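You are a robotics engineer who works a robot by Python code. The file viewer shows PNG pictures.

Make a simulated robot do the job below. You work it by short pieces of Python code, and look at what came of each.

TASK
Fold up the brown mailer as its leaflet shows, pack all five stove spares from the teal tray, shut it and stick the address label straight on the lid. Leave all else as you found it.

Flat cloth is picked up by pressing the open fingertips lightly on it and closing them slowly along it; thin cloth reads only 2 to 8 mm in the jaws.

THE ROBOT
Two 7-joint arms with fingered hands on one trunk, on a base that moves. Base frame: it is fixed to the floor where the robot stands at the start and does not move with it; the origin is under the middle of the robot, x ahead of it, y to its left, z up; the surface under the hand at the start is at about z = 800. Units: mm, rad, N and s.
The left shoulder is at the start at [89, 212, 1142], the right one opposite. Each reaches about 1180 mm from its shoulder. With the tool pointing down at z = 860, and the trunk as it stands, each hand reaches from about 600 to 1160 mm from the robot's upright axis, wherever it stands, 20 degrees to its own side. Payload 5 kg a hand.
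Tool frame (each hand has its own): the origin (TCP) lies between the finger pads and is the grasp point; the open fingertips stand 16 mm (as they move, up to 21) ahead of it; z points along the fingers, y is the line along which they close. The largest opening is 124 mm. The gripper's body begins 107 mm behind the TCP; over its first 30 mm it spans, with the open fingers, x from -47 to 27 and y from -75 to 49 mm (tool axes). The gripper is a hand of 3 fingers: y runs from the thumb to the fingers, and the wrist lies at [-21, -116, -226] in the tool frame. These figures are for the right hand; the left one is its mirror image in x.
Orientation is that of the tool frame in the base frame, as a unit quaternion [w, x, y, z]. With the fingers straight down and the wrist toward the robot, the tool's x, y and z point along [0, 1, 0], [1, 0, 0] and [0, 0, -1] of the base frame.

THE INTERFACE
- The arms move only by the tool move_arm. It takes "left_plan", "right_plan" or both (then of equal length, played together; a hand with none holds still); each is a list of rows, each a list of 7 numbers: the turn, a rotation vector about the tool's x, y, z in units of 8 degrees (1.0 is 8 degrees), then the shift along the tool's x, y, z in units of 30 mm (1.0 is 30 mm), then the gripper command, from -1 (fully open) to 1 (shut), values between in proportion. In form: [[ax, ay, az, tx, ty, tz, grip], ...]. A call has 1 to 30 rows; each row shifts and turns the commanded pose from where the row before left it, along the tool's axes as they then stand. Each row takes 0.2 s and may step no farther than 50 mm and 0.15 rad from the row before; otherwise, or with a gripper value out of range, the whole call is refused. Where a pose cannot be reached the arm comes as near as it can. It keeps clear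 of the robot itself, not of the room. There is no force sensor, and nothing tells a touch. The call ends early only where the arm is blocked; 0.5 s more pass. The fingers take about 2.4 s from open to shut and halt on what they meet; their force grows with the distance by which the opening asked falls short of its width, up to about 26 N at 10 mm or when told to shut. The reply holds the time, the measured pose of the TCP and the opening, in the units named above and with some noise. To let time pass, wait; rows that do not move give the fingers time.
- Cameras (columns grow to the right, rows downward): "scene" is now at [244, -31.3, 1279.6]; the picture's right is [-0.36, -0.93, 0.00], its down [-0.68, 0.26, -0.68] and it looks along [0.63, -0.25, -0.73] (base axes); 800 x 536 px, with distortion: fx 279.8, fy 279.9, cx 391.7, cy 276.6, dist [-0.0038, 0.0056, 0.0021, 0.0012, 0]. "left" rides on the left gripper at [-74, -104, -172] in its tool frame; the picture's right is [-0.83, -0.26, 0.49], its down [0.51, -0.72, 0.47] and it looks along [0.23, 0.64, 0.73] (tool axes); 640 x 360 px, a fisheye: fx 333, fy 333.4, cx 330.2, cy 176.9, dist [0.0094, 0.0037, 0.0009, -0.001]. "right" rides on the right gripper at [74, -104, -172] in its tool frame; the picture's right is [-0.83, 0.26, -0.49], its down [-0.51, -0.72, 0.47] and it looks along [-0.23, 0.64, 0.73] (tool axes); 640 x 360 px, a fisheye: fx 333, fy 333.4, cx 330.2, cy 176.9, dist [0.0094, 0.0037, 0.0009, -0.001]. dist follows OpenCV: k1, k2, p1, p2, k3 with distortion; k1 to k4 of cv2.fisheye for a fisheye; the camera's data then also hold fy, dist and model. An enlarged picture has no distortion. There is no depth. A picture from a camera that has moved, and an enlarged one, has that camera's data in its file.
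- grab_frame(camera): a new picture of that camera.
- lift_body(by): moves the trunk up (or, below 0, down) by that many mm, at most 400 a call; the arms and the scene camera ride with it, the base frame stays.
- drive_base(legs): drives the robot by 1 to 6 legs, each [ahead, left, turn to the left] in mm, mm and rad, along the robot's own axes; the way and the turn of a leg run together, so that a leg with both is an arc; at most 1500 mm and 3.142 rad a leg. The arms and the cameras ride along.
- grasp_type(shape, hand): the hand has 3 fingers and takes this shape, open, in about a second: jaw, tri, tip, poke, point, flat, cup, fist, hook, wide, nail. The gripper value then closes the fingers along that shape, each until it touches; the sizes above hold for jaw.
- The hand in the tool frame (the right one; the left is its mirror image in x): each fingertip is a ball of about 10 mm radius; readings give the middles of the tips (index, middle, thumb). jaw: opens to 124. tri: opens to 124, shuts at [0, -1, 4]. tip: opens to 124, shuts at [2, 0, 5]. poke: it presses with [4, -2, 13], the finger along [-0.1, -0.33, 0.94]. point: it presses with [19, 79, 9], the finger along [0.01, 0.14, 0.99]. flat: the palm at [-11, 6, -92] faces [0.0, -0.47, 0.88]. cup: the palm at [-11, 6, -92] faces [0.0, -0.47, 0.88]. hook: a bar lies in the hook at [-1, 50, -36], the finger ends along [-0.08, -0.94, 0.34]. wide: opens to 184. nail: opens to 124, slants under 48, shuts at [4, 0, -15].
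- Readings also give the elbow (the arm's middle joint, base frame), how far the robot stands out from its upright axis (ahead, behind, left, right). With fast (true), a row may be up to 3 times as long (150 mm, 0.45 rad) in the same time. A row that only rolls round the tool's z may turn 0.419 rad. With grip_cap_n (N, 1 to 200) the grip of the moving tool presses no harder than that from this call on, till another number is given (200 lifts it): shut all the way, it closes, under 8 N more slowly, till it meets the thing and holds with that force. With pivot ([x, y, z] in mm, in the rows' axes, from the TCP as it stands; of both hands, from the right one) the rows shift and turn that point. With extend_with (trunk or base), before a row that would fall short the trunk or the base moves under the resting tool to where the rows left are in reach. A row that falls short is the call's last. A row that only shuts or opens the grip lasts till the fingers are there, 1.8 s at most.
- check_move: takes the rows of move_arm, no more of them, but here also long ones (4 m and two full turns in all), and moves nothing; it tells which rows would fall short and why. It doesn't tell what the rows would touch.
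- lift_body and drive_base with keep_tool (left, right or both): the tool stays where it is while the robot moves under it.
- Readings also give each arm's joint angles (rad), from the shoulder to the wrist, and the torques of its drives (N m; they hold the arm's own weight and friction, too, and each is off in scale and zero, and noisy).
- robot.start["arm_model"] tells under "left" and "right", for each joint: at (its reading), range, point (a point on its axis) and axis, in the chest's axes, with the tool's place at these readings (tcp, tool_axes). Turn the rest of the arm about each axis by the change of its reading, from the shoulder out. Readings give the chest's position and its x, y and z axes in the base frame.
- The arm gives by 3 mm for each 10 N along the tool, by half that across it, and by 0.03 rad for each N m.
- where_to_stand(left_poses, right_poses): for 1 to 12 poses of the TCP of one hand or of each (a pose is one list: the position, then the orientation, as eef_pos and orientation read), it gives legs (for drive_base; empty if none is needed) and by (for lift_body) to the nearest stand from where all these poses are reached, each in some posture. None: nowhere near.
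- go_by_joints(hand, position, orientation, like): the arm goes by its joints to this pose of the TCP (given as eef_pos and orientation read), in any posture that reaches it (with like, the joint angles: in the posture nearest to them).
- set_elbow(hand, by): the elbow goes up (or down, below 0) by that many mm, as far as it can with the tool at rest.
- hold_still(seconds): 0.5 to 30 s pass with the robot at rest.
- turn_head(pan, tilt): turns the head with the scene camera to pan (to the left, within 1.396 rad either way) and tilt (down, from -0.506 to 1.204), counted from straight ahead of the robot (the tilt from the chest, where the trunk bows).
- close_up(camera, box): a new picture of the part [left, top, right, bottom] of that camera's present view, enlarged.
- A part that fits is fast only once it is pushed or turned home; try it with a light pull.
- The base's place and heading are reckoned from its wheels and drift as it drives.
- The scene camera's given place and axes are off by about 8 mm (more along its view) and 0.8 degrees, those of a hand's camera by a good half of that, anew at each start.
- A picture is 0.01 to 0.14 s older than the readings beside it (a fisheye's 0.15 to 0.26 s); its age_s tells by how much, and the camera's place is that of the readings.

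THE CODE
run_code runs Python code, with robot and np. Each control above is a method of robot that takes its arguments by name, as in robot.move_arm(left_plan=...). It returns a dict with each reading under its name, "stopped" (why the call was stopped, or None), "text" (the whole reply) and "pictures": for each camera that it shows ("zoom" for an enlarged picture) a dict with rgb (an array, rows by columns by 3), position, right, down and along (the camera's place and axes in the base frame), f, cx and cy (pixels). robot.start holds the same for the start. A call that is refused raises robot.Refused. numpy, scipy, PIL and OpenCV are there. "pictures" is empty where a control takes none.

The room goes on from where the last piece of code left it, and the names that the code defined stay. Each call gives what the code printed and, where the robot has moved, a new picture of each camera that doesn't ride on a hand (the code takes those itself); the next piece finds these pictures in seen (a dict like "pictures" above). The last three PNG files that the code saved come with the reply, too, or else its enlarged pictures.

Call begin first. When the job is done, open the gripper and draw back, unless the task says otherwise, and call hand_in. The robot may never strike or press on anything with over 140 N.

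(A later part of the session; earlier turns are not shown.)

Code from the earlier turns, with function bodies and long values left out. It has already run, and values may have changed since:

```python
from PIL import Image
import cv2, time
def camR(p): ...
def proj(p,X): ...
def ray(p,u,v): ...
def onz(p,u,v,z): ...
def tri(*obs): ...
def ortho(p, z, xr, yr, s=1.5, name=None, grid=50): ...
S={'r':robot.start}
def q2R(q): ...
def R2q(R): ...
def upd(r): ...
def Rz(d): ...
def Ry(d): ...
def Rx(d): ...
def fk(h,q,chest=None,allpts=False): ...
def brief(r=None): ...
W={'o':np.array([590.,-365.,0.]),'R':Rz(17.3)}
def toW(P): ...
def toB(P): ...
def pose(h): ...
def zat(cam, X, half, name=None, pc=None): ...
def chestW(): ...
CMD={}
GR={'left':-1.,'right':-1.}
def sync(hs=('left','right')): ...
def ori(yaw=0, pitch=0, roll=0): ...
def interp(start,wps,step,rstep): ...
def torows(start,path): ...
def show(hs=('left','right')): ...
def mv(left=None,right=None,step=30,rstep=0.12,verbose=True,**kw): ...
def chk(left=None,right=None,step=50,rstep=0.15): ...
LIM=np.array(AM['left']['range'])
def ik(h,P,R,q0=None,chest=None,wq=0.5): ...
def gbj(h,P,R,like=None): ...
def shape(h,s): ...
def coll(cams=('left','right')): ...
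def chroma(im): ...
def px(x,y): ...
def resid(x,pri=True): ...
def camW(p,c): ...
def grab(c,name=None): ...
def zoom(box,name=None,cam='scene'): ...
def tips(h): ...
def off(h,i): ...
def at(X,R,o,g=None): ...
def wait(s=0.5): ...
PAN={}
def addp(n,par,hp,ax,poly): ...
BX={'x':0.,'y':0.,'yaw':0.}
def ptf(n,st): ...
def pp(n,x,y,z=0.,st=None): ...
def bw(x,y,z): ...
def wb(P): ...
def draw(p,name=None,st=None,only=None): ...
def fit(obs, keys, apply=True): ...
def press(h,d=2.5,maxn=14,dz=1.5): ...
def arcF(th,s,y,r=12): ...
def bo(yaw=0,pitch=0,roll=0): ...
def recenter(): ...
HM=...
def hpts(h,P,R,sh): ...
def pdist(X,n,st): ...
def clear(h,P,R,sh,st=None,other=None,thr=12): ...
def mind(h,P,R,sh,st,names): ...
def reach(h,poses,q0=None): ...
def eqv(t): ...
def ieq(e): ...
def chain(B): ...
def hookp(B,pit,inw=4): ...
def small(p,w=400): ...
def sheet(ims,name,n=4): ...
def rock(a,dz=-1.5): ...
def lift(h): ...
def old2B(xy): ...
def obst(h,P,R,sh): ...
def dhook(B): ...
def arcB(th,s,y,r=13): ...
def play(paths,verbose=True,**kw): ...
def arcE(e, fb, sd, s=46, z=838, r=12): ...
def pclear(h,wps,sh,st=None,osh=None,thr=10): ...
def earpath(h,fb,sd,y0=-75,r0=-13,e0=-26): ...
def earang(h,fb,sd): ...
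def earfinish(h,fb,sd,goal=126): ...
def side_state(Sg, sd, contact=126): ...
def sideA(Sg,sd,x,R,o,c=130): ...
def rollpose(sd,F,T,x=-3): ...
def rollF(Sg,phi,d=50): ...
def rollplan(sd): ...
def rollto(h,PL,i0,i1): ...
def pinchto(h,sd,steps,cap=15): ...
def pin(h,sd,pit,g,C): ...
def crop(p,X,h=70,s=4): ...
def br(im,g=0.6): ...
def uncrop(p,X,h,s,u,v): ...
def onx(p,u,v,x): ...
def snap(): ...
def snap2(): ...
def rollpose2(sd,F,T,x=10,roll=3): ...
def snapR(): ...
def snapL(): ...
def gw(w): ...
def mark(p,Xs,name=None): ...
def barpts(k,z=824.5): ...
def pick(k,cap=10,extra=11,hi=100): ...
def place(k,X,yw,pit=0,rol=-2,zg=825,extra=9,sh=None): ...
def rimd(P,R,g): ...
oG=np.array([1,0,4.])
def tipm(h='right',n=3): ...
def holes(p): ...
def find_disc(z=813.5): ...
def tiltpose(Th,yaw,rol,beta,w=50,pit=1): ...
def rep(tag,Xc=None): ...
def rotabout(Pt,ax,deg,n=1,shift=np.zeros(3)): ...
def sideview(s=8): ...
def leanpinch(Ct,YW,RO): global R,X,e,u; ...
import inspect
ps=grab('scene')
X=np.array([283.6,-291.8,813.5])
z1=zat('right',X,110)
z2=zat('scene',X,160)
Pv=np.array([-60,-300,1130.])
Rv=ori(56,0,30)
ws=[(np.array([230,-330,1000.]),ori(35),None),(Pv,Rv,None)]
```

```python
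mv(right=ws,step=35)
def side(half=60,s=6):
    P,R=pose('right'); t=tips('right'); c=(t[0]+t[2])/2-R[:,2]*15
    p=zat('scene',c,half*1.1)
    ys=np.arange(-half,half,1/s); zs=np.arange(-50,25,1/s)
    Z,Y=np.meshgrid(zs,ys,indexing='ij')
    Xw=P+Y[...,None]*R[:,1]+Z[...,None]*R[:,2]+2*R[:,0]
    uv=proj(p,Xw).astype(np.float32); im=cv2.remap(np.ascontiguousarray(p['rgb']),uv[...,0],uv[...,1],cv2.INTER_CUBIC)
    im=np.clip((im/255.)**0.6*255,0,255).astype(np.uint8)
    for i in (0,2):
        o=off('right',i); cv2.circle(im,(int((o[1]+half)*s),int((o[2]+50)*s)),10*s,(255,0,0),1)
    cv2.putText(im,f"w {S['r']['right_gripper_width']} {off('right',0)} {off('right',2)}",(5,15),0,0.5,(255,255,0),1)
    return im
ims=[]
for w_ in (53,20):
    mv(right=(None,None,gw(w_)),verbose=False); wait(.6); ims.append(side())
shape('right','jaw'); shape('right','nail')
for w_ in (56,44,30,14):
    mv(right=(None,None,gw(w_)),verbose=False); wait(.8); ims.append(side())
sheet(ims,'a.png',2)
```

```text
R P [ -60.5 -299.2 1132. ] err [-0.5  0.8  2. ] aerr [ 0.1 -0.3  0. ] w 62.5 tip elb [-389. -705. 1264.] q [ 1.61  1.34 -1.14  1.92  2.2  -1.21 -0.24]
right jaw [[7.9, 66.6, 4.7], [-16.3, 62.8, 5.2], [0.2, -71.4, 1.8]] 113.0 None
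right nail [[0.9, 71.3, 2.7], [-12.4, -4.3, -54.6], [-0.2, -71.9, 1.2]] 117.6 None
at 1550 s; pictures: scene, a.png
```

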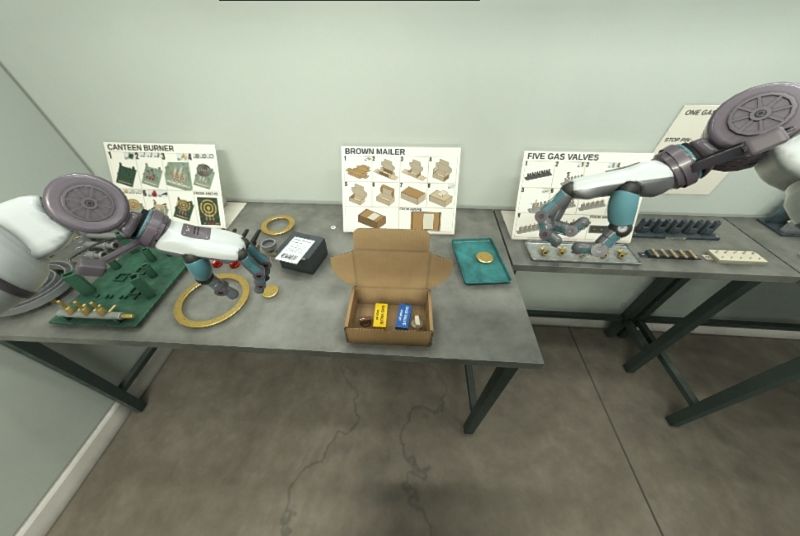

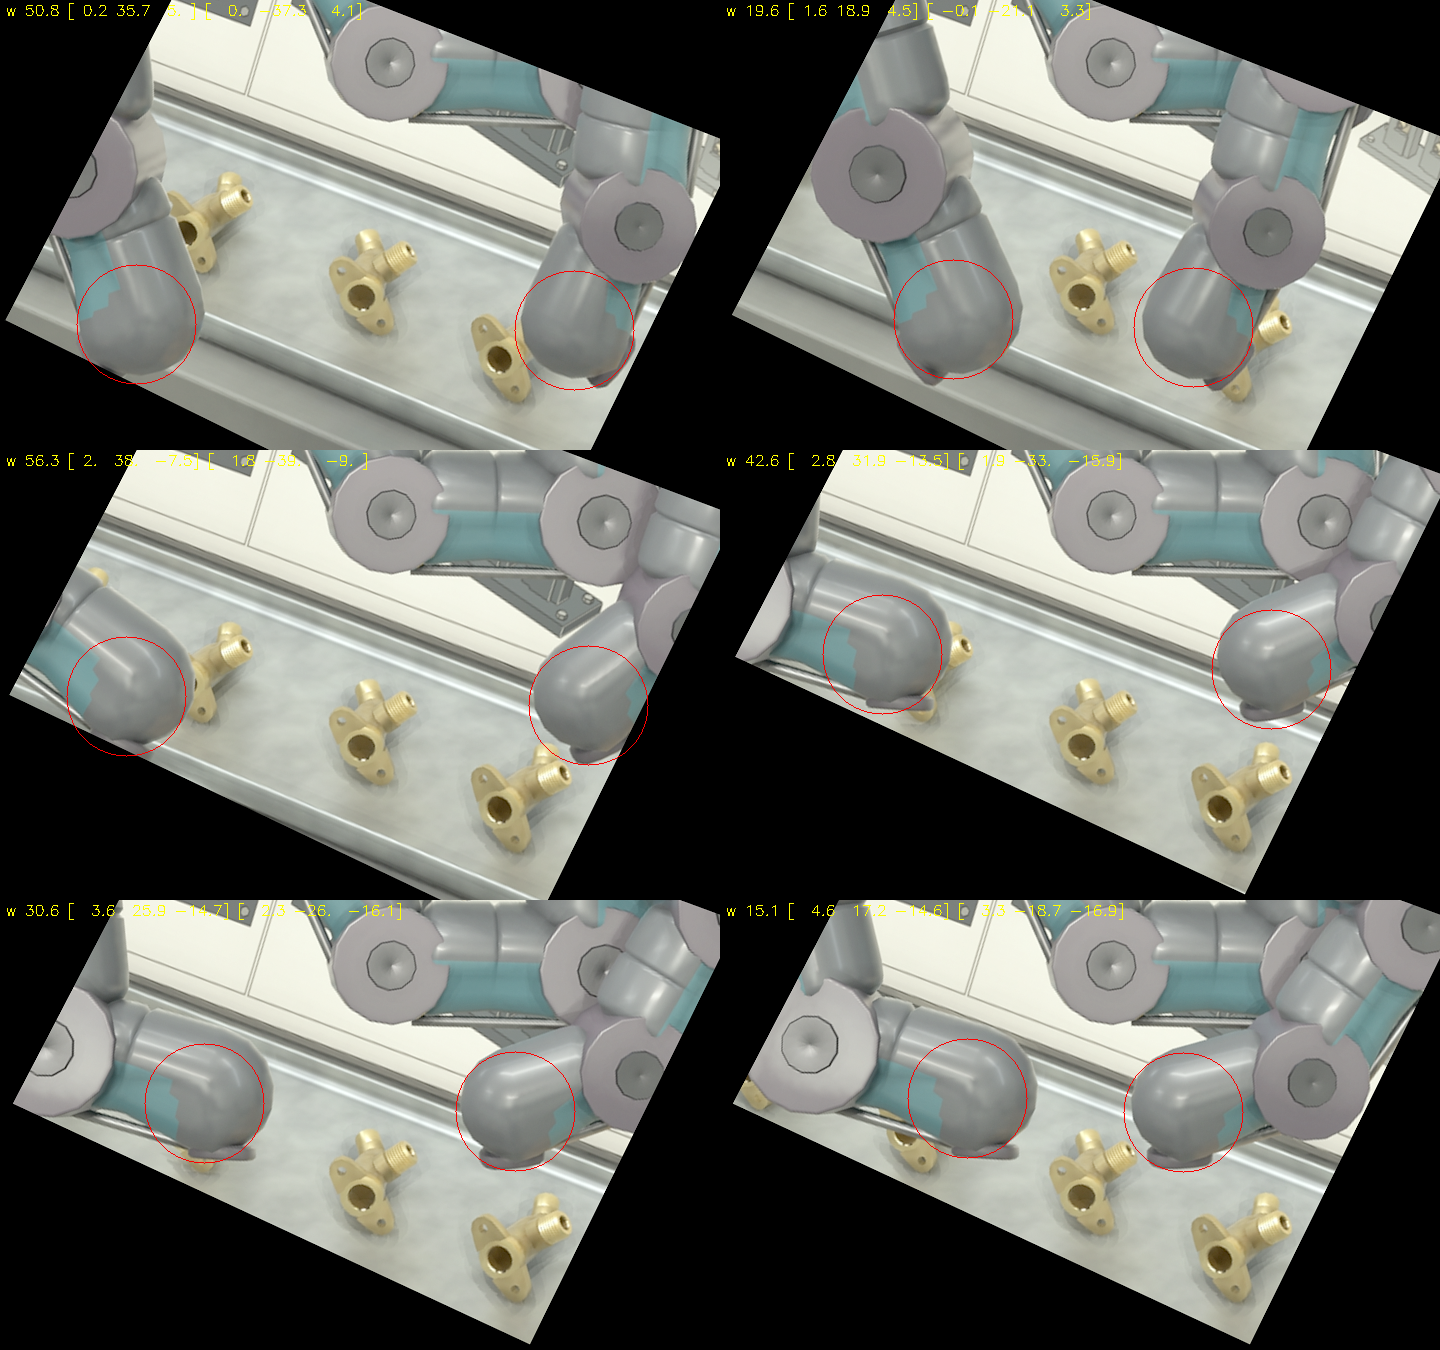

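```python
mv(right=(None,None,gw(10)),verbose=False); wait(.8); print(S['r']['right_fingertips'],S['r']['right_gripper_width'])
oN=(off('right',0)+off('right',2))/2; print(oN)
HM['nail10']={'i':[(22,36,-95),(14,52,-48),(8,36,-19),(4.6,15,-14.6)],'m':HM['nail']['m'],'t':[(5,-37,-120),(3,-45,-68),(3,-43,-25),(3.3,-16,-17)]}
UT=np.array([0.9907,0.1357,0]); VT=np.array([-0.1357,0.9907,0]); PV=np.array([378,-258,804.])-1.5*UT
q0=S['r']['right_joint angles']
for s_,z_,ro in((135,10,0),(63,10,0),(63,10,-10),(55,35,-35),(30,58,-40),(12,62,-40)):
    w_=at(PV-s_*UT+[0,0,z_],ori(97.8,0,ro),oN); reach('right',[w_],q0); print('   ',rimd(w_[0],w_[1],'nail10'),clear('right',w_[0],w_[1],'nail10'))
print(LIM.round(2).tolist())
for yw,ro in((7,0),(7,15),(-10,10),(0,25)):
    w_=at([161,-262,813],ori(yw,0,ro),[4,0,4]); reach('left',[w_],S['r']['left_joint angles']); print('   ',clear('left',w_[0],w_[1],0.9,thr=60))
print(S['r']['left_joint angles'],chestW())
```

```text
[[6.8, 14.5, -14.7], [-13.6, -4.5, -57.2], [3.1, -15.6, -15.4]] 9.8
[  4.95  -0.55 -15.05]
[ 248. -275.  799.] e 0.0 [ 1.56  0.49 -1.3   0.58  1.97 -1.37 -1.7 ] elb [-142. -418. 1139.] wr [ 284. -387. 1024.]
    ((np.float64(16.4), 't1'), [('i2', np.float64(-2.4)), ('t2', np.float64(-0.5)), ('i1', np.float64(-0.0)), ('t1', np.float64(5.0)), ('m1', np.float64(24.0))]) table/i2:3
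[ 319. -266.  799.] e 35.2 [ 1.63  0.28 -1.25  0.16  1.93 -1.39 -1.89] elb [-110. -317. 1161.] wr [ 312. -371. 1036.]
    ((np.float64(17.3), 't1'), [('i2', np.float64(-2.4)), ('t2', np.float64(-0.5)), ('i1', np.float64(-0.0)), ('t1', np.float64(5.0)), ('m1', np.float64(24.0))]) table/i2:3
[ 321. -265.  800.] e 8.9 [ 1.62  0.28 -1.2   0.16  1.93 -1.32 -2.  ] elb [-112. -322. 1157.] wr [ 308. -380. 1028.]
    ((np.float64(17.3), 't1'), [('i2', np.float64(-2.4)), ('i1', np.float64(-0.6)), ('t2', np.float64(-0.3)), ('t1', np.float64(5.1)), ('i0', np.float64(25.9))]) table/i2:3
[ 335. -263.  830.] e 0.0 [ 1.43  0.63 -1.13  0.9   1.93 -0.87 -1.97] elb [-186. -484. 1111.] wr [ 239. -393. 1026.]
    ((np.float64(30.0), 't1'), [('i1', np.float64(22.5)), ('i2', np.float64(22.5)), ('t2', np.float64(25.0)), ('t1', np.float64(29.3)), ('i0', np.float64(41.8))]) table/i1:28
[ 360. -260.  854.] e 0.0 [ 1.44  0.62 -1.09  0.87  1.94 -0.84 -2.04] elb [-180. -477. 1114.] wr [ 248. -392. 1040.]
    ((np.float64(43.9), 'i2'), [('i1', np.float64(45.1)), ('i2', np.float64(45.1)), ('t2', np.float64(48.1)), ('t1', np.float64(51.9)), ('i0', np.float64(62.4))]) table/i1:51
[ 378. -257.  858.] e 0.0 [ 1.48  0.57 -1.09  0.77  1.96 -0.87 -2.09] elb [-165. -455. 1121.] wr [ 266. -390. 1044.]
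    ((np.float64(40.0), 'i2'), [('i1', np.float64(49.1)), ('i2', np.float64(49.1)), ('t2', np.float64(52.1)), ('t1', np.float64(55.9)), ('i0', np.float64(66.4))]) table/i1:55
[[-1.15, 2.97], [-0.4, 2.57], [-2.57, 2.57], [0.03, 2.51], [-2.86, 2.86], [-2.01, 2.01], [-3.0, 3.0]]
[ 161. -266.  817.] e 0.0 [ 1.34 -0.11 -1.24  1.14  0.27 -1.38  1.2 ] elb [-202.  109. 1039.] wr [  44. -259. 1042.]
    table/i2:2
[ 162. -267.  816.] e 0.0 [ 1.47 -0.23 -1.44  0.94  0.36 -1.48  1.17] elb [-183.   54. 1092.] wr [  51. -318. 1039.]
    table/i2:-2
[ 160. -267.  816.] e 0.0 [ 1.38 -0.11 -1.3   1.13  0.31 -1.32  0.9 ] elb [-195.  109. 1050.] wr [  43. -264. 1042.]
    table/i2:-1
[ 161. -267.  815.] e 0.0 [ 1.51 -0.29 -1.53  0.87  0.37 -1.49  1.03] elb [-184.   28. 1107.] wr [  45. -343. 1028.]
    table/i2:-3
[1.187, 1.328, -0.846, 2.028, 1.857, -1.03, -0.702] (array([-603.49,  -49.62, 1303.9 ]), array([[ 0.93, -0.09,  0.37],
       [ 0.08,  1.  ,  0.03],
       [-0.37,  0.  ,  0.93]]))
at 1552 s; pictures: scene
```

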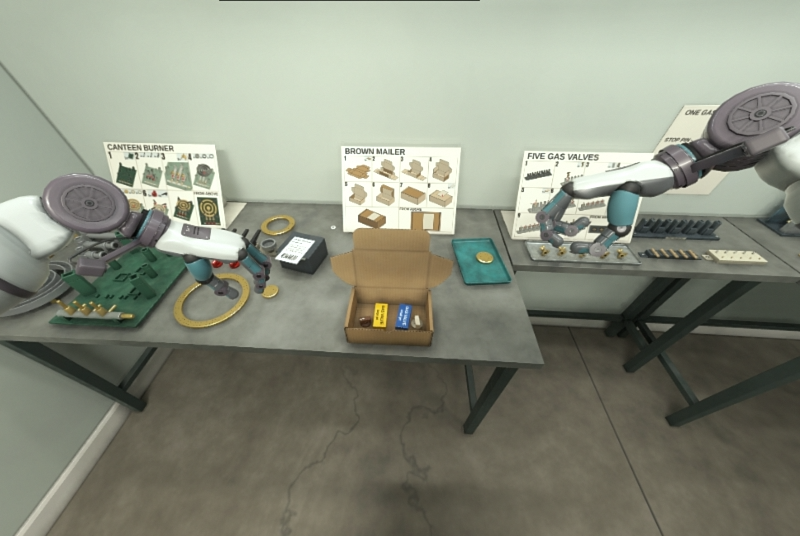

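```python
print(S['r']['text'])
print(W, toW([-65.9,-450.5,0]))
ps=grab('scene')
for u_,v_ in((543,364),(300,352),(470,432),(136,410)):
    print(u_,v_,onz(ps,u_,v_,800.5).round(),onz(ps,u_,v_,0).round())
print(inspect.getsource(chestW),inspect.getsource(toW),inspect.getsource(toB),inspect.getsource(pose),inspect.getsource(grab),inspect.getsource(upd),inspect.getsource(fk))
```

```text
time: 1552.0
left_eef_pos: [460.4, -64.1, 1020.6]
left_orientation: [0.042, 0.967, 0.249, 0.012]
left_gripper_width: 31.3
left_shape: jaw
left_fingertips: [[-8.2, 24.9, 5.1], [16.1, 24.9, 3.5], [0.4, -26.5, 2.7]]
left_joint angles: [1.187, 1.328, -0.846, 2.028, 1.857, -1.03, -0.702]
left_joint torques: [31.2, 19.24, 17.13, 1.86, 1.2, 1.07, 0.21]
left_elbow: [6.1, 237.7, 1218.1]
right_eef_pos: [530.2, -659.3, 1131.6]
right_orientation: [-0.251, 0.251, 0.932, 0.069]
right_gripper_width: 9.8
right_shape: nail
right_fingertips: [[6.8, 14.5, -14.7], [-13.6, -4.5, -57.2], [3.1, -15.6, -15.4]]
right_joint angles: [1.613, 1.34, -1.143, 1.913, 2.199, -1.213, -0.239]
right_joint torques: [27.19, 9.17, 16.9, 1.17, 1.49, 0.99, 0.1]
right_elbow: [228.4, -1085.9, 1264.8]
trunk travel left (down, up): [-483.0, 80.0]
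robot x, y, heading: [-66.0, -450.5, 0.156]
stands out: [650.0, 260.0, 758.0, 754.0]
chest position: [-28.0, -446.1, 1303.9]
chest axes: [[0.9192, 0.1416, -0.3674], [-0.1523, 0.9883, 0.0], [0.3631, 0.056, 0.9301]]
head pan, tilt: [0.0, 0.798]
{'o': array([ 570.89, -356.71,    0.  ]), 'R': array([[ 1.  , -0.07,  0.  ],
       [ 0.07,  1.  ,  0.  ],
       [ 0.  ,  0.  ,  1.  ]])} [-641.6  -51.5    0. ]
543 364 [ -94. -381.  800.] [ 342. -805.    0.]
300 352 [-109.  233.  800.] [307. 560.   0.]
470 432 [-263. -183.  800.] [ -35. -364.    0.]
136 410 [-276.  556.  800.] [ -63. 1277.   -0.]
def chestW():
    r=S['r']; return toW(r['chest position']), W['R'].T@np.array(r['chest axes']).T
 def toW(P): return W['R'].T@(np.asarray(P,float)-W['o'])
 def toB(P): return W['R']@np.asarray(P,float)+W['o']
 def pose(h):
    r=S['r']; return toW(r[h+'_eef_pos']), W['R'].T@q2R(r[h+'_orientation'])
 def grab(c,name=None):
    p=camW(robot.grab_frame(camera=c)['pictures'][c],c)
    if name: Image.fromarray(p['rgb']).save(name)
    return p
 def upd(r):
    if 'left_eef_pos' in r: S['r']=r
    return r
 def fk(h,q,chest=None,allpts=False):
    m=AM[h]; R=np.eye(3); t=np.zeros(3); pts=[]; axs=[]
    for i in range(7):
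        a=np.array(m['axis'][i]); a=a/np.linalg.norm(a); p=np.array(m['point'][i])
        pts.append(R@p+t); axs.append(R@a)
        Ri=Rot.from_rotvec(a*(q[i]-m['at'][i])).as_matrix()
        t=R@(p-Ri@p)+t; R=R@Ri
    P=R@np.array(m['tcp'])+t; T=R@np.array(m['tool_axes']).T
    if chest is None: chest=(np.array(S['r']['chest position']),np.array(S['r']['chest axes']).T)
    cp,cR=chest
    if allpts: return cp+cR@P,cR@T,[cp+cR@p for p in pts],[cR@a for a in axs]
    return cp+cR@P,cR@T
at 1552 s; pictures: none, as the robot has not moved
```

```python
p0=grab('scene'); zt0=zat('scene',[275,-270,812],170,pc=p0); zb0=zat('scene',[10,8,870],230,pc=p0)
ws=[(np.array([-200,300,1040.]),ori(-50,5,0),None)]
chk(left=ws); mv(left=ws,step=30)
r=upd(robot.drive_base(legs=[[65,-175,0]])); print(r['stopped'],r['robot x, y, heading'] if 'robot x, y, heading' in r else r['text'])
wait(1); sync(['left','right']); print(CMD['left'][0],CMD['right'][0],chestW()[0])
p1=grab('scene'); zt1=zat('scene',[275,-270,812],170,pc=p1); zb1=zat('scene',[10,8,870],230,pc=p1)
o0=ortho(zt0,816,(130,410),(-380,-160),3); o1=ortho(zt1,816,(130,410),(-380,-160),3); sheet([o0,o1],'a.png',2)
draw(zb1,'b.png')
```

```text
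every row is in reach
left fingertips at the last pose, as now bent (base frame): [[362.0, -95.0, 1037.0], [379.0, -78.0, 1038.0], [332.0, -51.0, 1034.0]]
L P [-201.4  300.  1039.6] err [-1.4 -0.  -0.4] aerr [ 0.1 -0.3 -0. ] w 31.3 jaw elb [-645.  640. 1334.] q [ 1.08  1.69 -0.87  2.36  1.78 -0.69 -0.4 ]
None [23.0, -612.9, 0.148]
[-120.13  129.03 1039.6 ] [  17.84 -470.69 1133.4 ] [-523.29 -218.69 1304.5 ]
at 1557 s; pictures: scene, a.png, b.png
```

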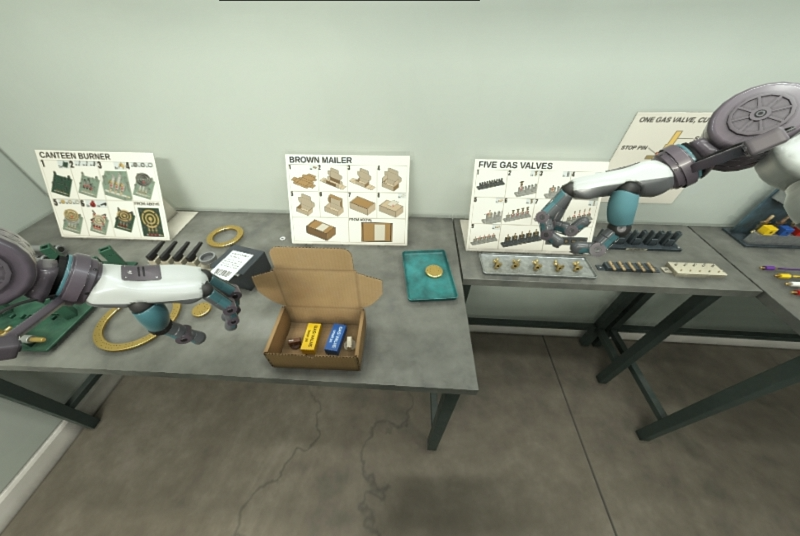

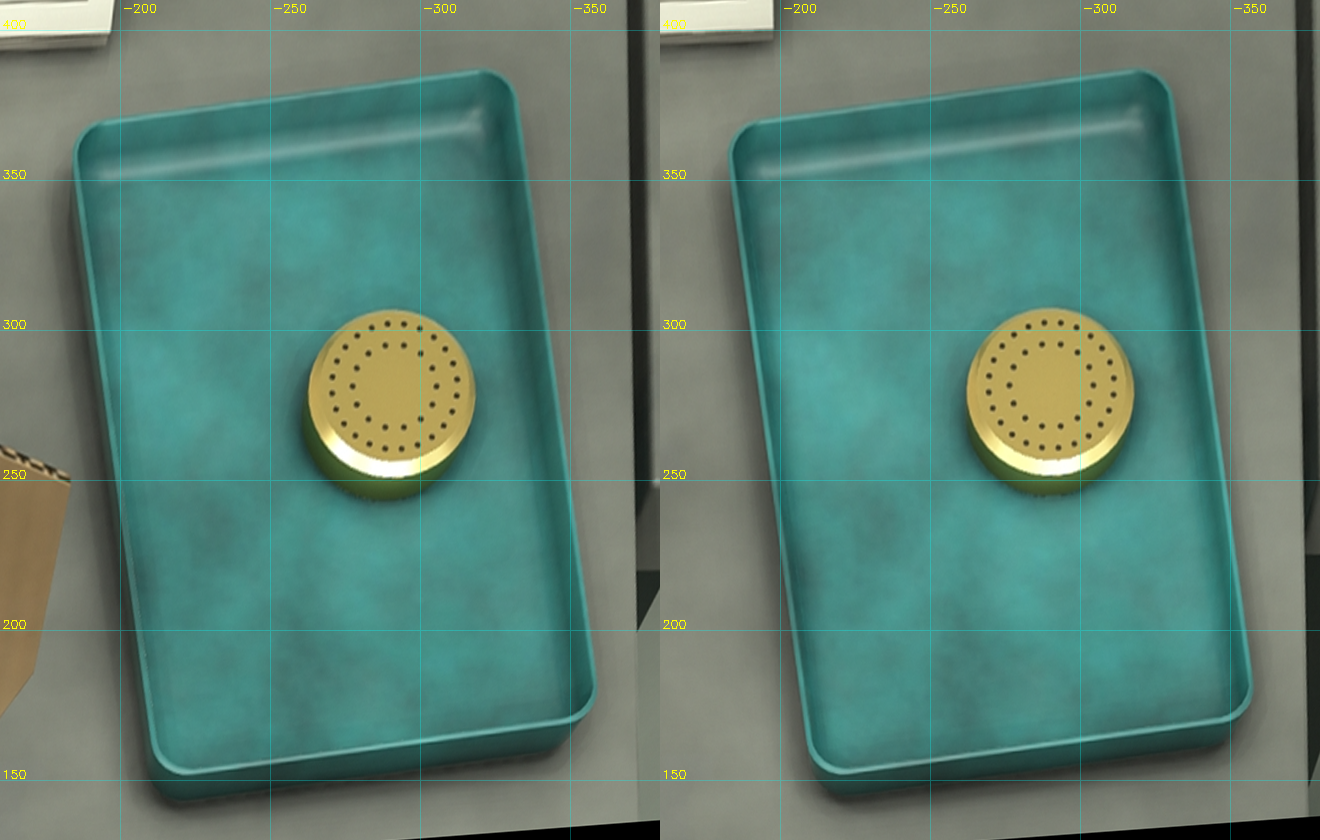

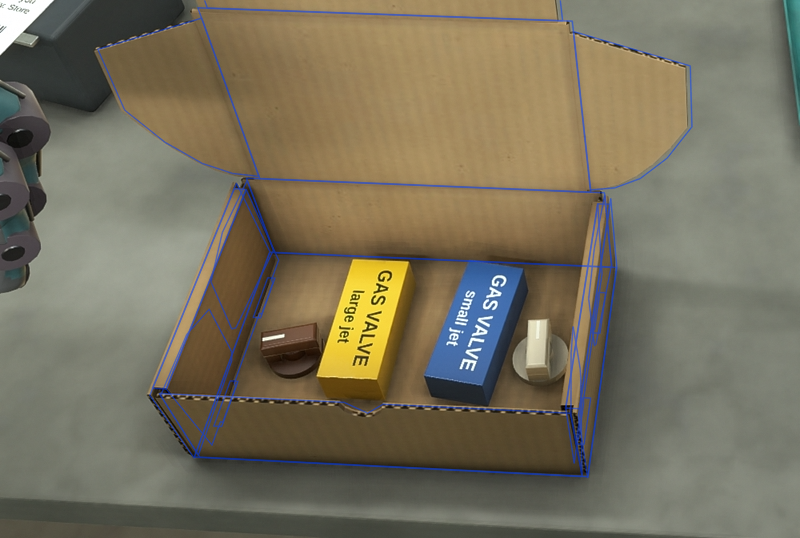

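```python
X=np.array([283.6,-291.3,813.5])
ws=[(np.array([120,-400,1080.]),ori(40,0,10),gw(30)),(np.array([265,-305,915.]),ori(30),gw(62))]
chk(right=ws); mv(right=ws,step=30); wait(.8)
Ct=find_disc(); print(S['r']['right_fingertips'],S['r']['right_gripper_width'])
```

```text
every row is in reach
right fingertips at the last pose, as now bent (base frame): [[864.0, -630.0, 928.0], [858.0, -657.0, 971.0], [840.0, -650.0, 930.0]]
R P [ 266.2 -305.   914.5] err [ 1.2 -0.  -0.5] aerr [-0.3  0.4  0.2] w 62.1 nail elb [-117. -709. 1175.] q [ 1.59  0.78 -1.38  1.62  1.03 -0.93  0.49]
[ 284.77 -290.71  812.93] [0.2 0.2] (38, array([ 284.79, -290.48,   14.22,   21.32])) (44, array([ 284.59, -290.88,   14.04,   21.07]))
[[0.4, 41.4, -2.0], [-12.8, -3.0, -57.2], [1.6, -42.1, -4.3]] 62.1
at 1561 s; pictures: scene, 2408_zoom.png, 2410_zoom.png
```

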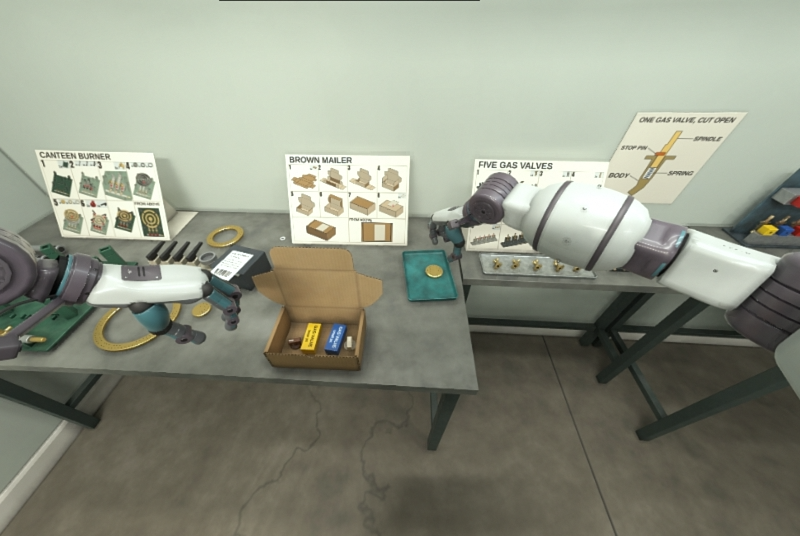

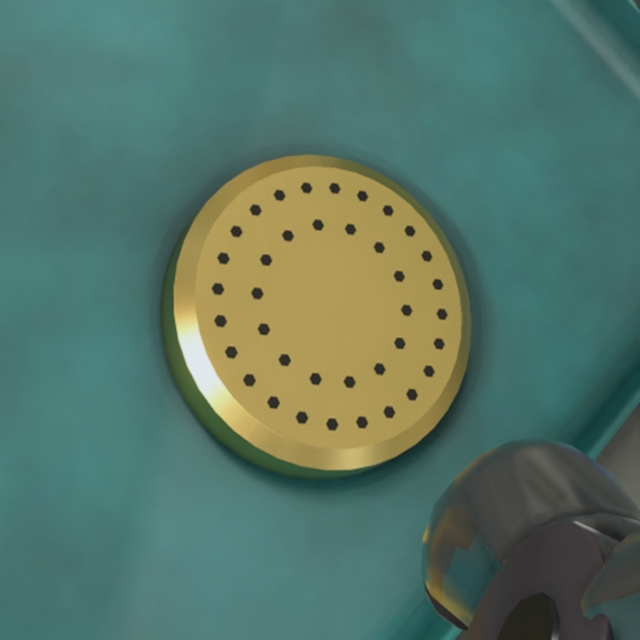

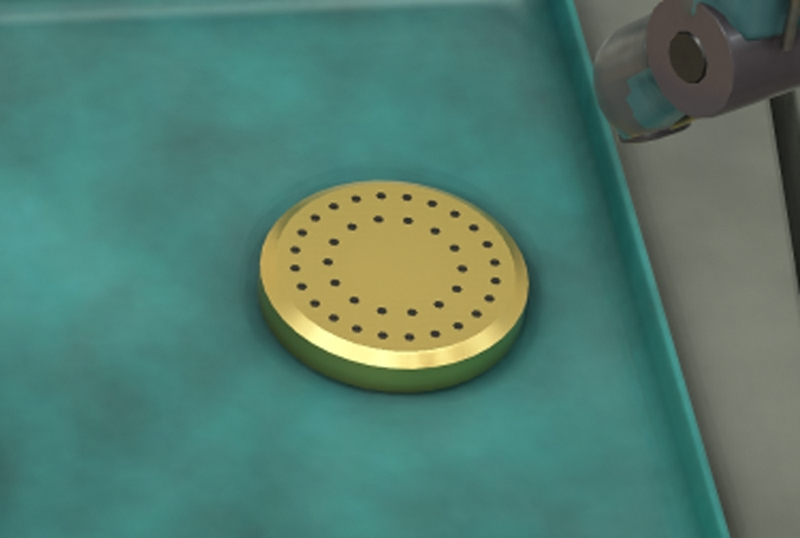

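```python
mv(right=(np.array([275,-298,915.]),ori(8),None),verbose=False)
shape('right','jaw'); shape('right','tip')
X=np.array([284.7,-290.7,814.5]); R=ori(8,0.5)
mv(right=at(X+[0,0,60],R,oG,gw(64)),verbose=False); mv(right=at(X+[0,0,16],R,oG),step=10,verbose=False); wait(.6)
t=tipm(); e=(t[0]+t[2])/2-(X+[0,0,16]); print(e.round(1),S['r']['right_gripper_width'])
mv(right=at(X-e,R,oG),step=4,verbose=False); print(tipm(n=2)[[0,2]].round(1).tolist())
mv(right=(None,None,1.0),verbose=False,grip_cap_n=4); wait(.5); print(S['r']['right_gripper_width'],tipm(n=2)[[0,2]].round(1).tolist())
X2=np.array([305,-267,814.5])
mv(right=at(X2-e,R,oG),step=3,verbose=False); wait(.5); print(S['r']['right_gripper_width'],tipm(n=2)[[0,2]].round(1).tolist())
mv(right=(None,None,gw(68)),verbose=False); wait(.5)
mv(right=[at(X2-e+[0,0,30],R,oG),(np.array([285,-285,915.]),ori(30),None)],step=15,verbose=False,grip_cap_n=200); wait(.5)
X=X2; Ct=find_disc()
zt1=zat('scene',[275,-270,812],170); ortho(zt1,816,(130,410),(-380,-160),3,'a.png')
```

```text
right jaw [[7.9, 69.1, 3.0], [-15.8, 67.3, 5.0], [1.0, -71.2, 3.5]] 114.8 None
right tip [[0.4, 70.9, 2.9], [-13.6, -3.7, -55.0], [0.2, -71.9, 2.0]] 112.0 None
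[-2.3 -0.8 -1.5] 63.8
[[327.0, -284.9, 815.1], [244.6, -296.5, 815.1]]
51.3 [[317.9, -286.8, 815.0], [248.1, -296.6, 815.8]]
49.7 [[338.7, -261.5, 814.7], [269.3, -271.1, 815.2]]
[ 306.99 -266.61  812.11] [0.7 0.7] (38, array([ 306.71, -265.96,   14.2 ,   21.32])) (40, array([ 305.81, -267.22,   14.05,   21.06]))
at 1583 s; pictures: scene, a.png
```

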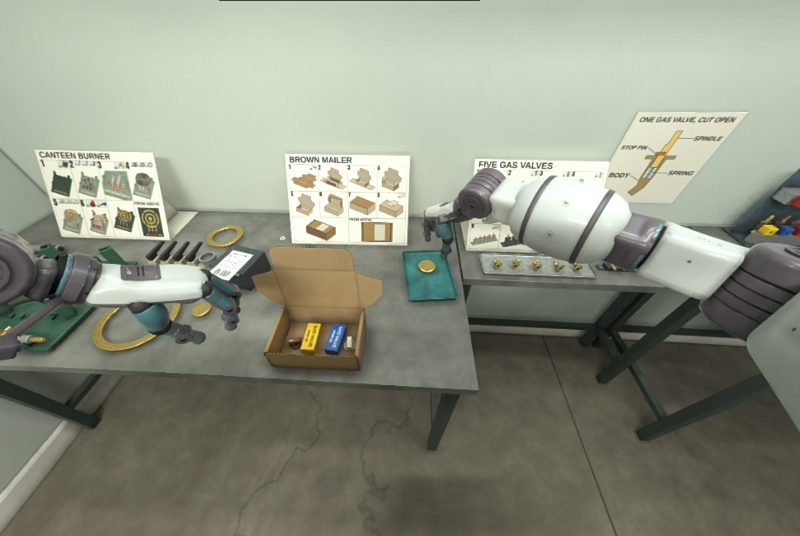

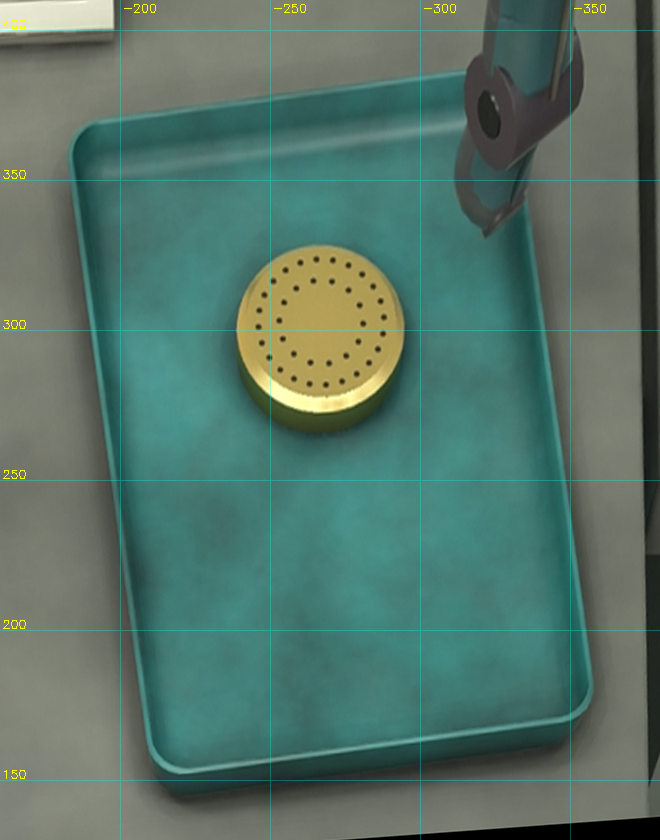

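```python
def armpts(h,P,R,sh,q0):
    X,r,nm=hpts(h,np.array(P,float),R,sh); q,e=ik(h,np.array(P,float),R,q0); _,_,pts,_=fk(h,q,chestW(),True)
    F=np.array([pts[3]+(pts[5]-pts[3])*k for k in np.linspace(0,1,20)]); 
    return np.vstack([X,F]),np.r_[r,np.linspace(68,50,20)],nm+['fore']*20,q,e
def two(L,Rr):
    A,ra,na,qa,ea=armpts('left',*L,S['r']['left_joint angles']); B,rb,nb,qb,eb=armpts('right',*Rr,S['r']['right_joint angles'])
    D=np.linalg.norm(A[:,None]-B[None],axis=2)-ra[:,None]-rb[None]; i,j=np.unravel_index(D.argmin(),D.shape)
    bx=min(((pdist(A,n,BX)-ra).min(),n,na[(pdist(A,n,BX)-ra).argmin()]) for n in PAN if not n.startswith('slot'))
    print('gap',round(D[i,j]),na[i],nb[j],'| left-box',round(bx[0]),bx[1:],'| ik',round(ea,1),round(eb,1),qb.round(2))
Cc=np.array([306.5,-266.5,804]); PV=np.array([378,-257,804.])-1.5*UT; PV=PV+VT*((Cc-PV)@VT); print(PV)
for LP,yw,pi,ro in (([182,-283,815],0,20,0),([182,-283,815],-10,25,0),([182,-283,815],-5,20,10)):
    L=at(LP,ori(yw,pi,ro),[0,-13,3]); print(yw,pi,ro,clear('left',L[0],L[1],0.95),rimd(L[0],L[1],0.95)[0])
    for s_,z_,ro in((63,10,0),(58,26,-30),(55,35,-35),(30,58,-35)):
        w_=at(PV-s_*UT+[0,0,z_],ori(97.8,0,ro),oN); two((L[0],L[1],0.95),(w_[0],w_[1],'nail10'))
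```

```text
[ 376.47 -256.92  804.  ]
0 20 0 table/t2:5 (np.float64(2.2), 't2')
gap 57 m0 i0 | left-box 37 ('Sr', 'fore') | ik 0.0 0.0 [ 1.46  0.32 -1.03  0.71  1.64 -1.33 -1.44]
gap 22 m0 palm | left-box 37 ('Sr', 'fore') | ik 0.0 0.0 [ 1.36  0.58 -1.14  1.25  1.56 -0.8  -1.44]
gap 20 m0 palm | left-box 37 ('Sr', 'fore') | ik 0.0 0.0 [ 1.36  0.61 -1.16  1.3   1.54 -0.71 -1.44]
gap 51 m0 palm | left-box 37 ('Sr', 'fore') | ik 0.0 0.0 [ 1.39  0.57 -1.12  1.23  1.55 -0.76 -1.47]
-10 25 0 table/t2:5 (np.float64(1.2), 't1')
gap 62 m0 i0 | left-box 26 ('Sr', 'fore') | ik 0.0 0.0 [ 1.46  0.32 -1.03  0.71  1.64 -1.33 -1.44]
gap 26 m0 palm | left-box 26 ('Sr', 'fore') | ik 0.0 0.0 [ 1.36  0.58 -1.14  1.25  1.56 -0.8  -1.44]
gap 24 m0 palm | left-box 26 ('Sr', 'fore') | ik 0.0 0.0 [ 1.36  0.61 -1.16  1.3   1.54 -0.71 -1.44]
gap 56 m0 palm | left-box 26 ('Sr', 'fore') | ik 0.0 0.0 [ 1.39  0.57 -1.12  1.23  1.55 -0.76 -1.47]
-5 20 10 table/t2:5 (np.float64(1.9), 't2')
gap 64 m0 i0 | left-box 41 ('Sr', 'fore') | ik 0.0 0.0 [ 1.46  0.32 -1.03  0.71  1.64 -1.33 -1.44]
gap 25 m0 palm | left-box 41 ('Sr', 'fore') | ik 0.0 0.0 [ 1.36  0.58 -1.14  1.25  1.56 -0.8  -1.44]
gap 22 m0 palm | left-box 41 ('Sr', 'fore') | ik 0.0 0.0 [ 1.36  0.61 -1.16  1.3   1.54 -0.71 -1.44]
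gap 42 i0 cam | left-box 41 ('Sr', 'fore') | ik 0.0 0.0 [ 1.39  0.57 -1.12  1.23  1.55 -0.76 -1.47]
at 1583 s; pictures: none, as the robot has not moved
```

```python
shape('right','jaw'); shape('right','nail')
RN=ori(97.8,0,0)
def TF(s,z,v=0): return PV-s*UT+[0,0,z]+v*VT
def tf(Xs):
    d=np.atleast_2d(Xs)-PV; return np.c_[-d@UT,d@VT,d[:,2]].round(1)
sc=-(Cc-PV)@UT; print(sc)
ws=[at(TF(sc+46,100),ori(60),oN,gw(10)),at(TF(sc+46,60),RN,oN),at(TF(sc+46,24),RN,oN)]
chk(right=ws); mv(right=ws,step=15,rstep=0.1); wait(.6)
t=tipm(); print(tf(t[[0,2]]).tolist(),S['r']['right_fingertips']); e=(t[0]+t[2])/2-TF(sc+46,24); print(e)
for z_ in (16,13,11,9.5,8,6.5):
    mv(right=at(TF(sc+46,z_)-e,RN,oN),step=4,verbose=False); t=tipm(n=2); print(z_,tf(t[[0,2]]).tolist(),(pose('right')[0]-CMD['right'][0]).round(1))
mv(right=at(TF(sc+46,11)-e,RN,oN),step=4,verbose=False)
Image.fromarray(zat('scene',TF(sc+20,10),70)['rgb']).save('a.png'); Image.fromarray(zat('right',TF(sc+20,10),60)['rgb']).save('b.png')
```

```text
right jaw [[8.2, 71.2, 4.0], [-16.0, 62.8, 4.7], [-0.1, -70.6, 2.5]] 112.2 None
right nail [[0.4, 71.7, 2.8], [-13.1, -3.7, -52.3], [0.0, -72.9, 2.6]] 116.4 None
70.62434852999999
every row is in reach
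right fingertips at the last pose, as now bent (base frame): [[839.0, -541.0, 809.0], [867.0, -612.0, 868.0], [868.0, -682.0, 810.0]]
R P [ 264.5 -271.8  812.2] err [-1.2 -0.2 -0.8] aerr [-0.1 -0.   0. ] w 9.4 nail elb [ -80. -602. 1120.] q [ 1.5   0.51 -1.3   1.05  1.84 -1.17 -1.29]
[[117.6, 15.3, 22.2], [115.6, -15.0, 25.0]] [[4.7, 14.8, -14.0], [-12.7, -5.3, -57.1], [2.7, -15.5, -16.6]]
[-0.03  0.16 -0.4 ]
16 [[116.9, 14.8, 13.6], [114.9, -15.5, 16.3]] [-0.5 -0.5 -1.6]
13 [[116.7, 15.4, 10.6], [114.7, -14.9, 13.3]] [-0.4  0.1 -1.7]
11 [[117.3, 15.5, 9.8], [115.3, -14.7, 12.5]] [-0.9  0.2 -0.5]
9.5 [[118.2, 15.6, 9.6], [115.6, -14.7, 11.6]] [-1.3  0.1  0.4]
8 [[118.0, 15.4, 9.4], [115.6, -15.0, 11.7]] [-1.3 -0.2  1.7]
6.5 [[118.1, 15.7, 9.3], [115.6, -15.1, 11.4]] [-1.3 -0.2  3. ]
at 1602 s; pictures: scene, a.png, b.png
```

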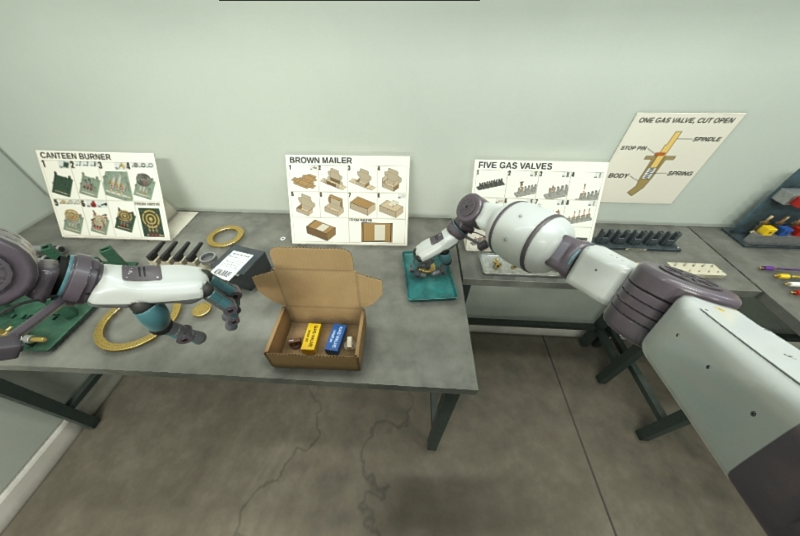

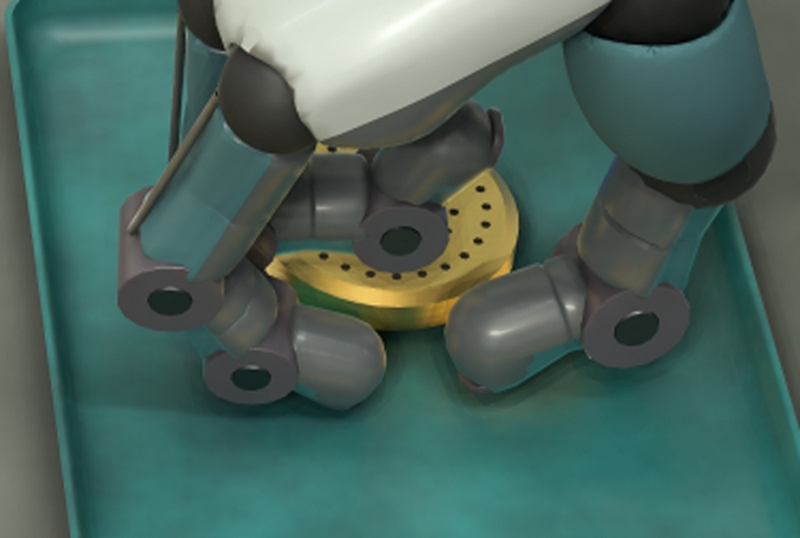

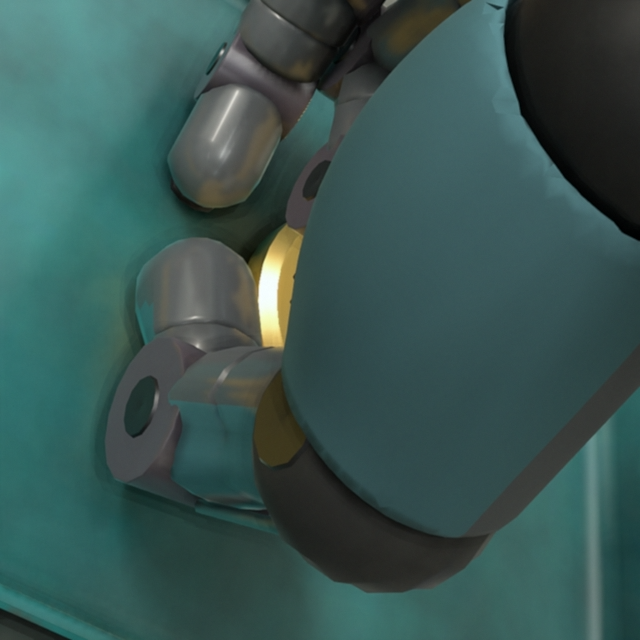

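```python
YN=92.5; RN=ori(YN,3,0); oN=np.array([3.7,-0.3,-15.3])
mv(right=at(TF(sc+46,14),RN,oN),step=4,verbose=False); t=tipm(); e=(t[0]+t[2])/2-TF(sc+46,14); print(e.round(1),tf(t[[0,2]]).tolist())
for s_ in (sc+42,95,80,70):
    mv(right=at(TF(s_,10.8)-e,RN,oN),step=3,verbose=False); t=tipm(n=2); print(s_,tf(t[[0,2]]).tolist(),(pose('right')[0]-CMD['right'][0]).round(1))
    e+=0.5*((t[0]+t[2])/2-TF(s_,10.8))
print(e)
zt1=zat('scene',[275,-270,812],170); ortho(zt1,816,(130,410),(-380,-160),3,'c.png')
Image.fromarray(zat('scene',TF(40,10),70)['rgb']).save('a.png')
```

```text
[-1.4  0.9  0.4] [[117.4, 17.2, 13.7], [118.3, -15.1, 15.0]]
112.62434852999999 [[112.8, 14.8, 9.3], [112.4, -15.8, 10.7]] [-1.6  0.8 -0.9]
95 [[94.5, 14.4, 11.6], [94.9, -15.7, 12.2]] [-0.8  0.2  1.1]
80 [[78.6, 13.9, 10.2], [79.1, -16.4, 10.1]] [ 0.3 -0.4  0.2]
70 [[70.3, 15.5, 10.9], [71.4, -15.7, 11.4]] [-1.   0.2  0.6]
[-0.9  -0.29  0.35]
at 1613 s; pictures: scene, c.png, a.png
```

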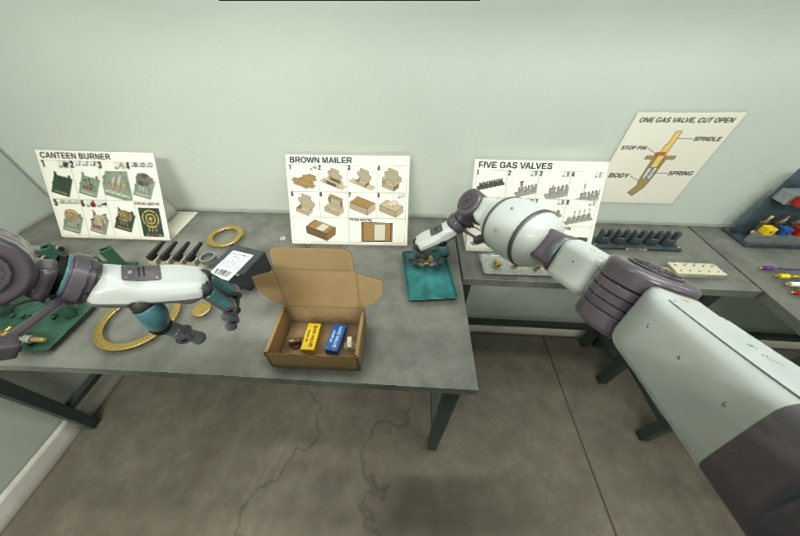

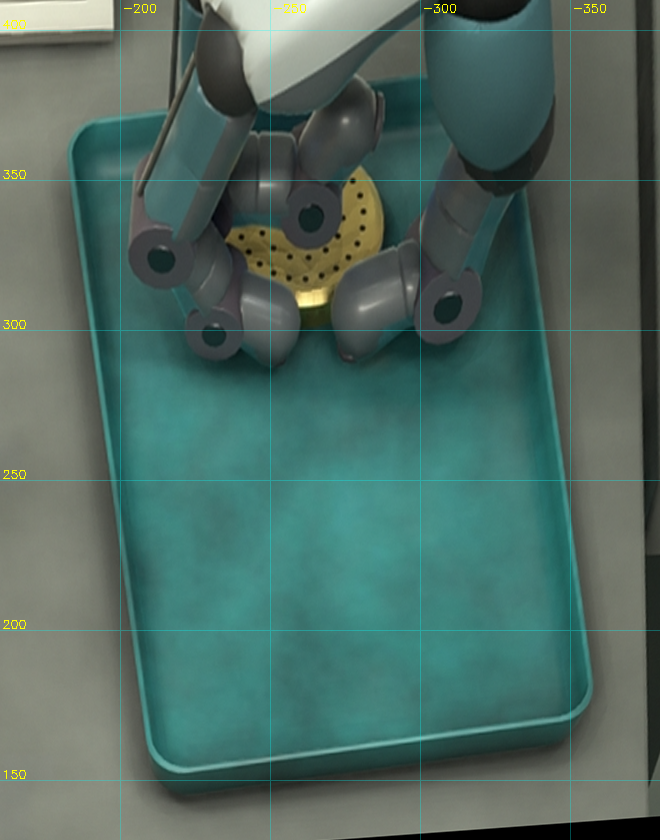

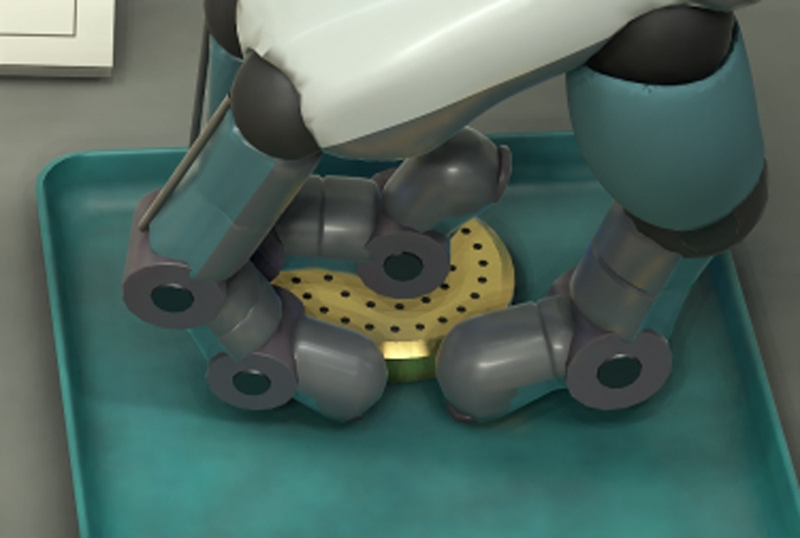

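```python
oL=np.array([0,-13,3.]); RL=ori(-5,18,8); LP=np.array([182,-283,815.])
ws=[(np.array([-110,-60,1030.]),ori(-30,10,0),gw(6)),(np.array([-50,-250,990.]),ori(-12,12,5),None),at(LP+[-70,-2,95],RL,oL),at(LP+[0,0,40],RL,oL)]
chk(left=ws); pclear('left',ws,0.95,osh='nail10',thr=60)
for w_ in ws: two((w_[0],w_[1],0.95),(CMD['right'][0],CMD['right'][1],'nail10'))
mv(left=ws[:3],step=25)
print(toW(S['r']['left_elbow']))
```

```text
left hand would fall short: row 1, 2, 3 (row 1: joint 4 at its end (1 is at the shoulder); short by 103.0 mm and 0.192 rad; another posture of the arm reaches the last pose; with extend_with the robot looks for a place from which the rows are in reach)
left fingertips at the last pose, as now bent (base frame): [[809.0, -636.0, 863.0], [809.0, -612.0, 867.0], [759.0, -624.0, 850.0]]
tray/t2:11@[ 193. -285.  862.] | table/t2:45@[ 193. -285.  862.] | other:cam/i0:45@[ 193. -285.  862.]
gap 372 i0 fore | left-box 143 ('T', 'm0') | ik 49.8 0.0 [ 1.5   0.41 -1.25  0.82  1.88 -1.17 -1.37]
gap 166 i0 fore | left-box 116 ('Sl', 'fore') | ik 0.0 0.0 [ 1.5   0.41 -1.25  0.82  1.88 -1.17 -1.37]
gap 80 i0 fore | left-box 90 ('Sl', 'fore') | ik 0.0 0.0 [ 1.5   0.41 -1.25  0.82  1.88 -1.17 -1.37]
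gap 45 i0 cam | left-box 66 ('F', 'fore') | ik 0.0 0.0 [ 1.5   0.41 -1.25  0.82  1.88 -1.17 -1.37]
STOPPED None ['left hand out of reach, approached as far as the arm can: row 4 (row 4: joint 4 at its end (1 is at the shoulder); short by 9.0 mm and 0.017 rad)']
L P [-115.1   43.7 1032.8] err [-238.4  330.7  116. ] aerr [ -2.8  13.3 -35.4] w 7.2 jaw elb [-512.  472. 1272.] q [ 1.05  1.52 -0.83  2.51  1.25 -0.76  0.25]
Traceback (most recent call last):
  File "code224", line 5, in <module>
    mv(left=ws[:3],step=25)
    ~~^^^^^^^^^^^^^^^^^^^^^
  File "code9", line 77, in mv
    return play(paths,verbose,**kw)
  File "code61", line 14, in play
    print('STOPPED',r['stopped'],extra); show(list(paths)); sync(bad or list(paths)); raise RuntimeError('move ended short')
                                                                                      ^^^^^^^^^^^^^^^^^^^^^^^^^^^^^^^^^^^^^^
RuntimeError: move ended short
at 1615 s; pictures: scene
```

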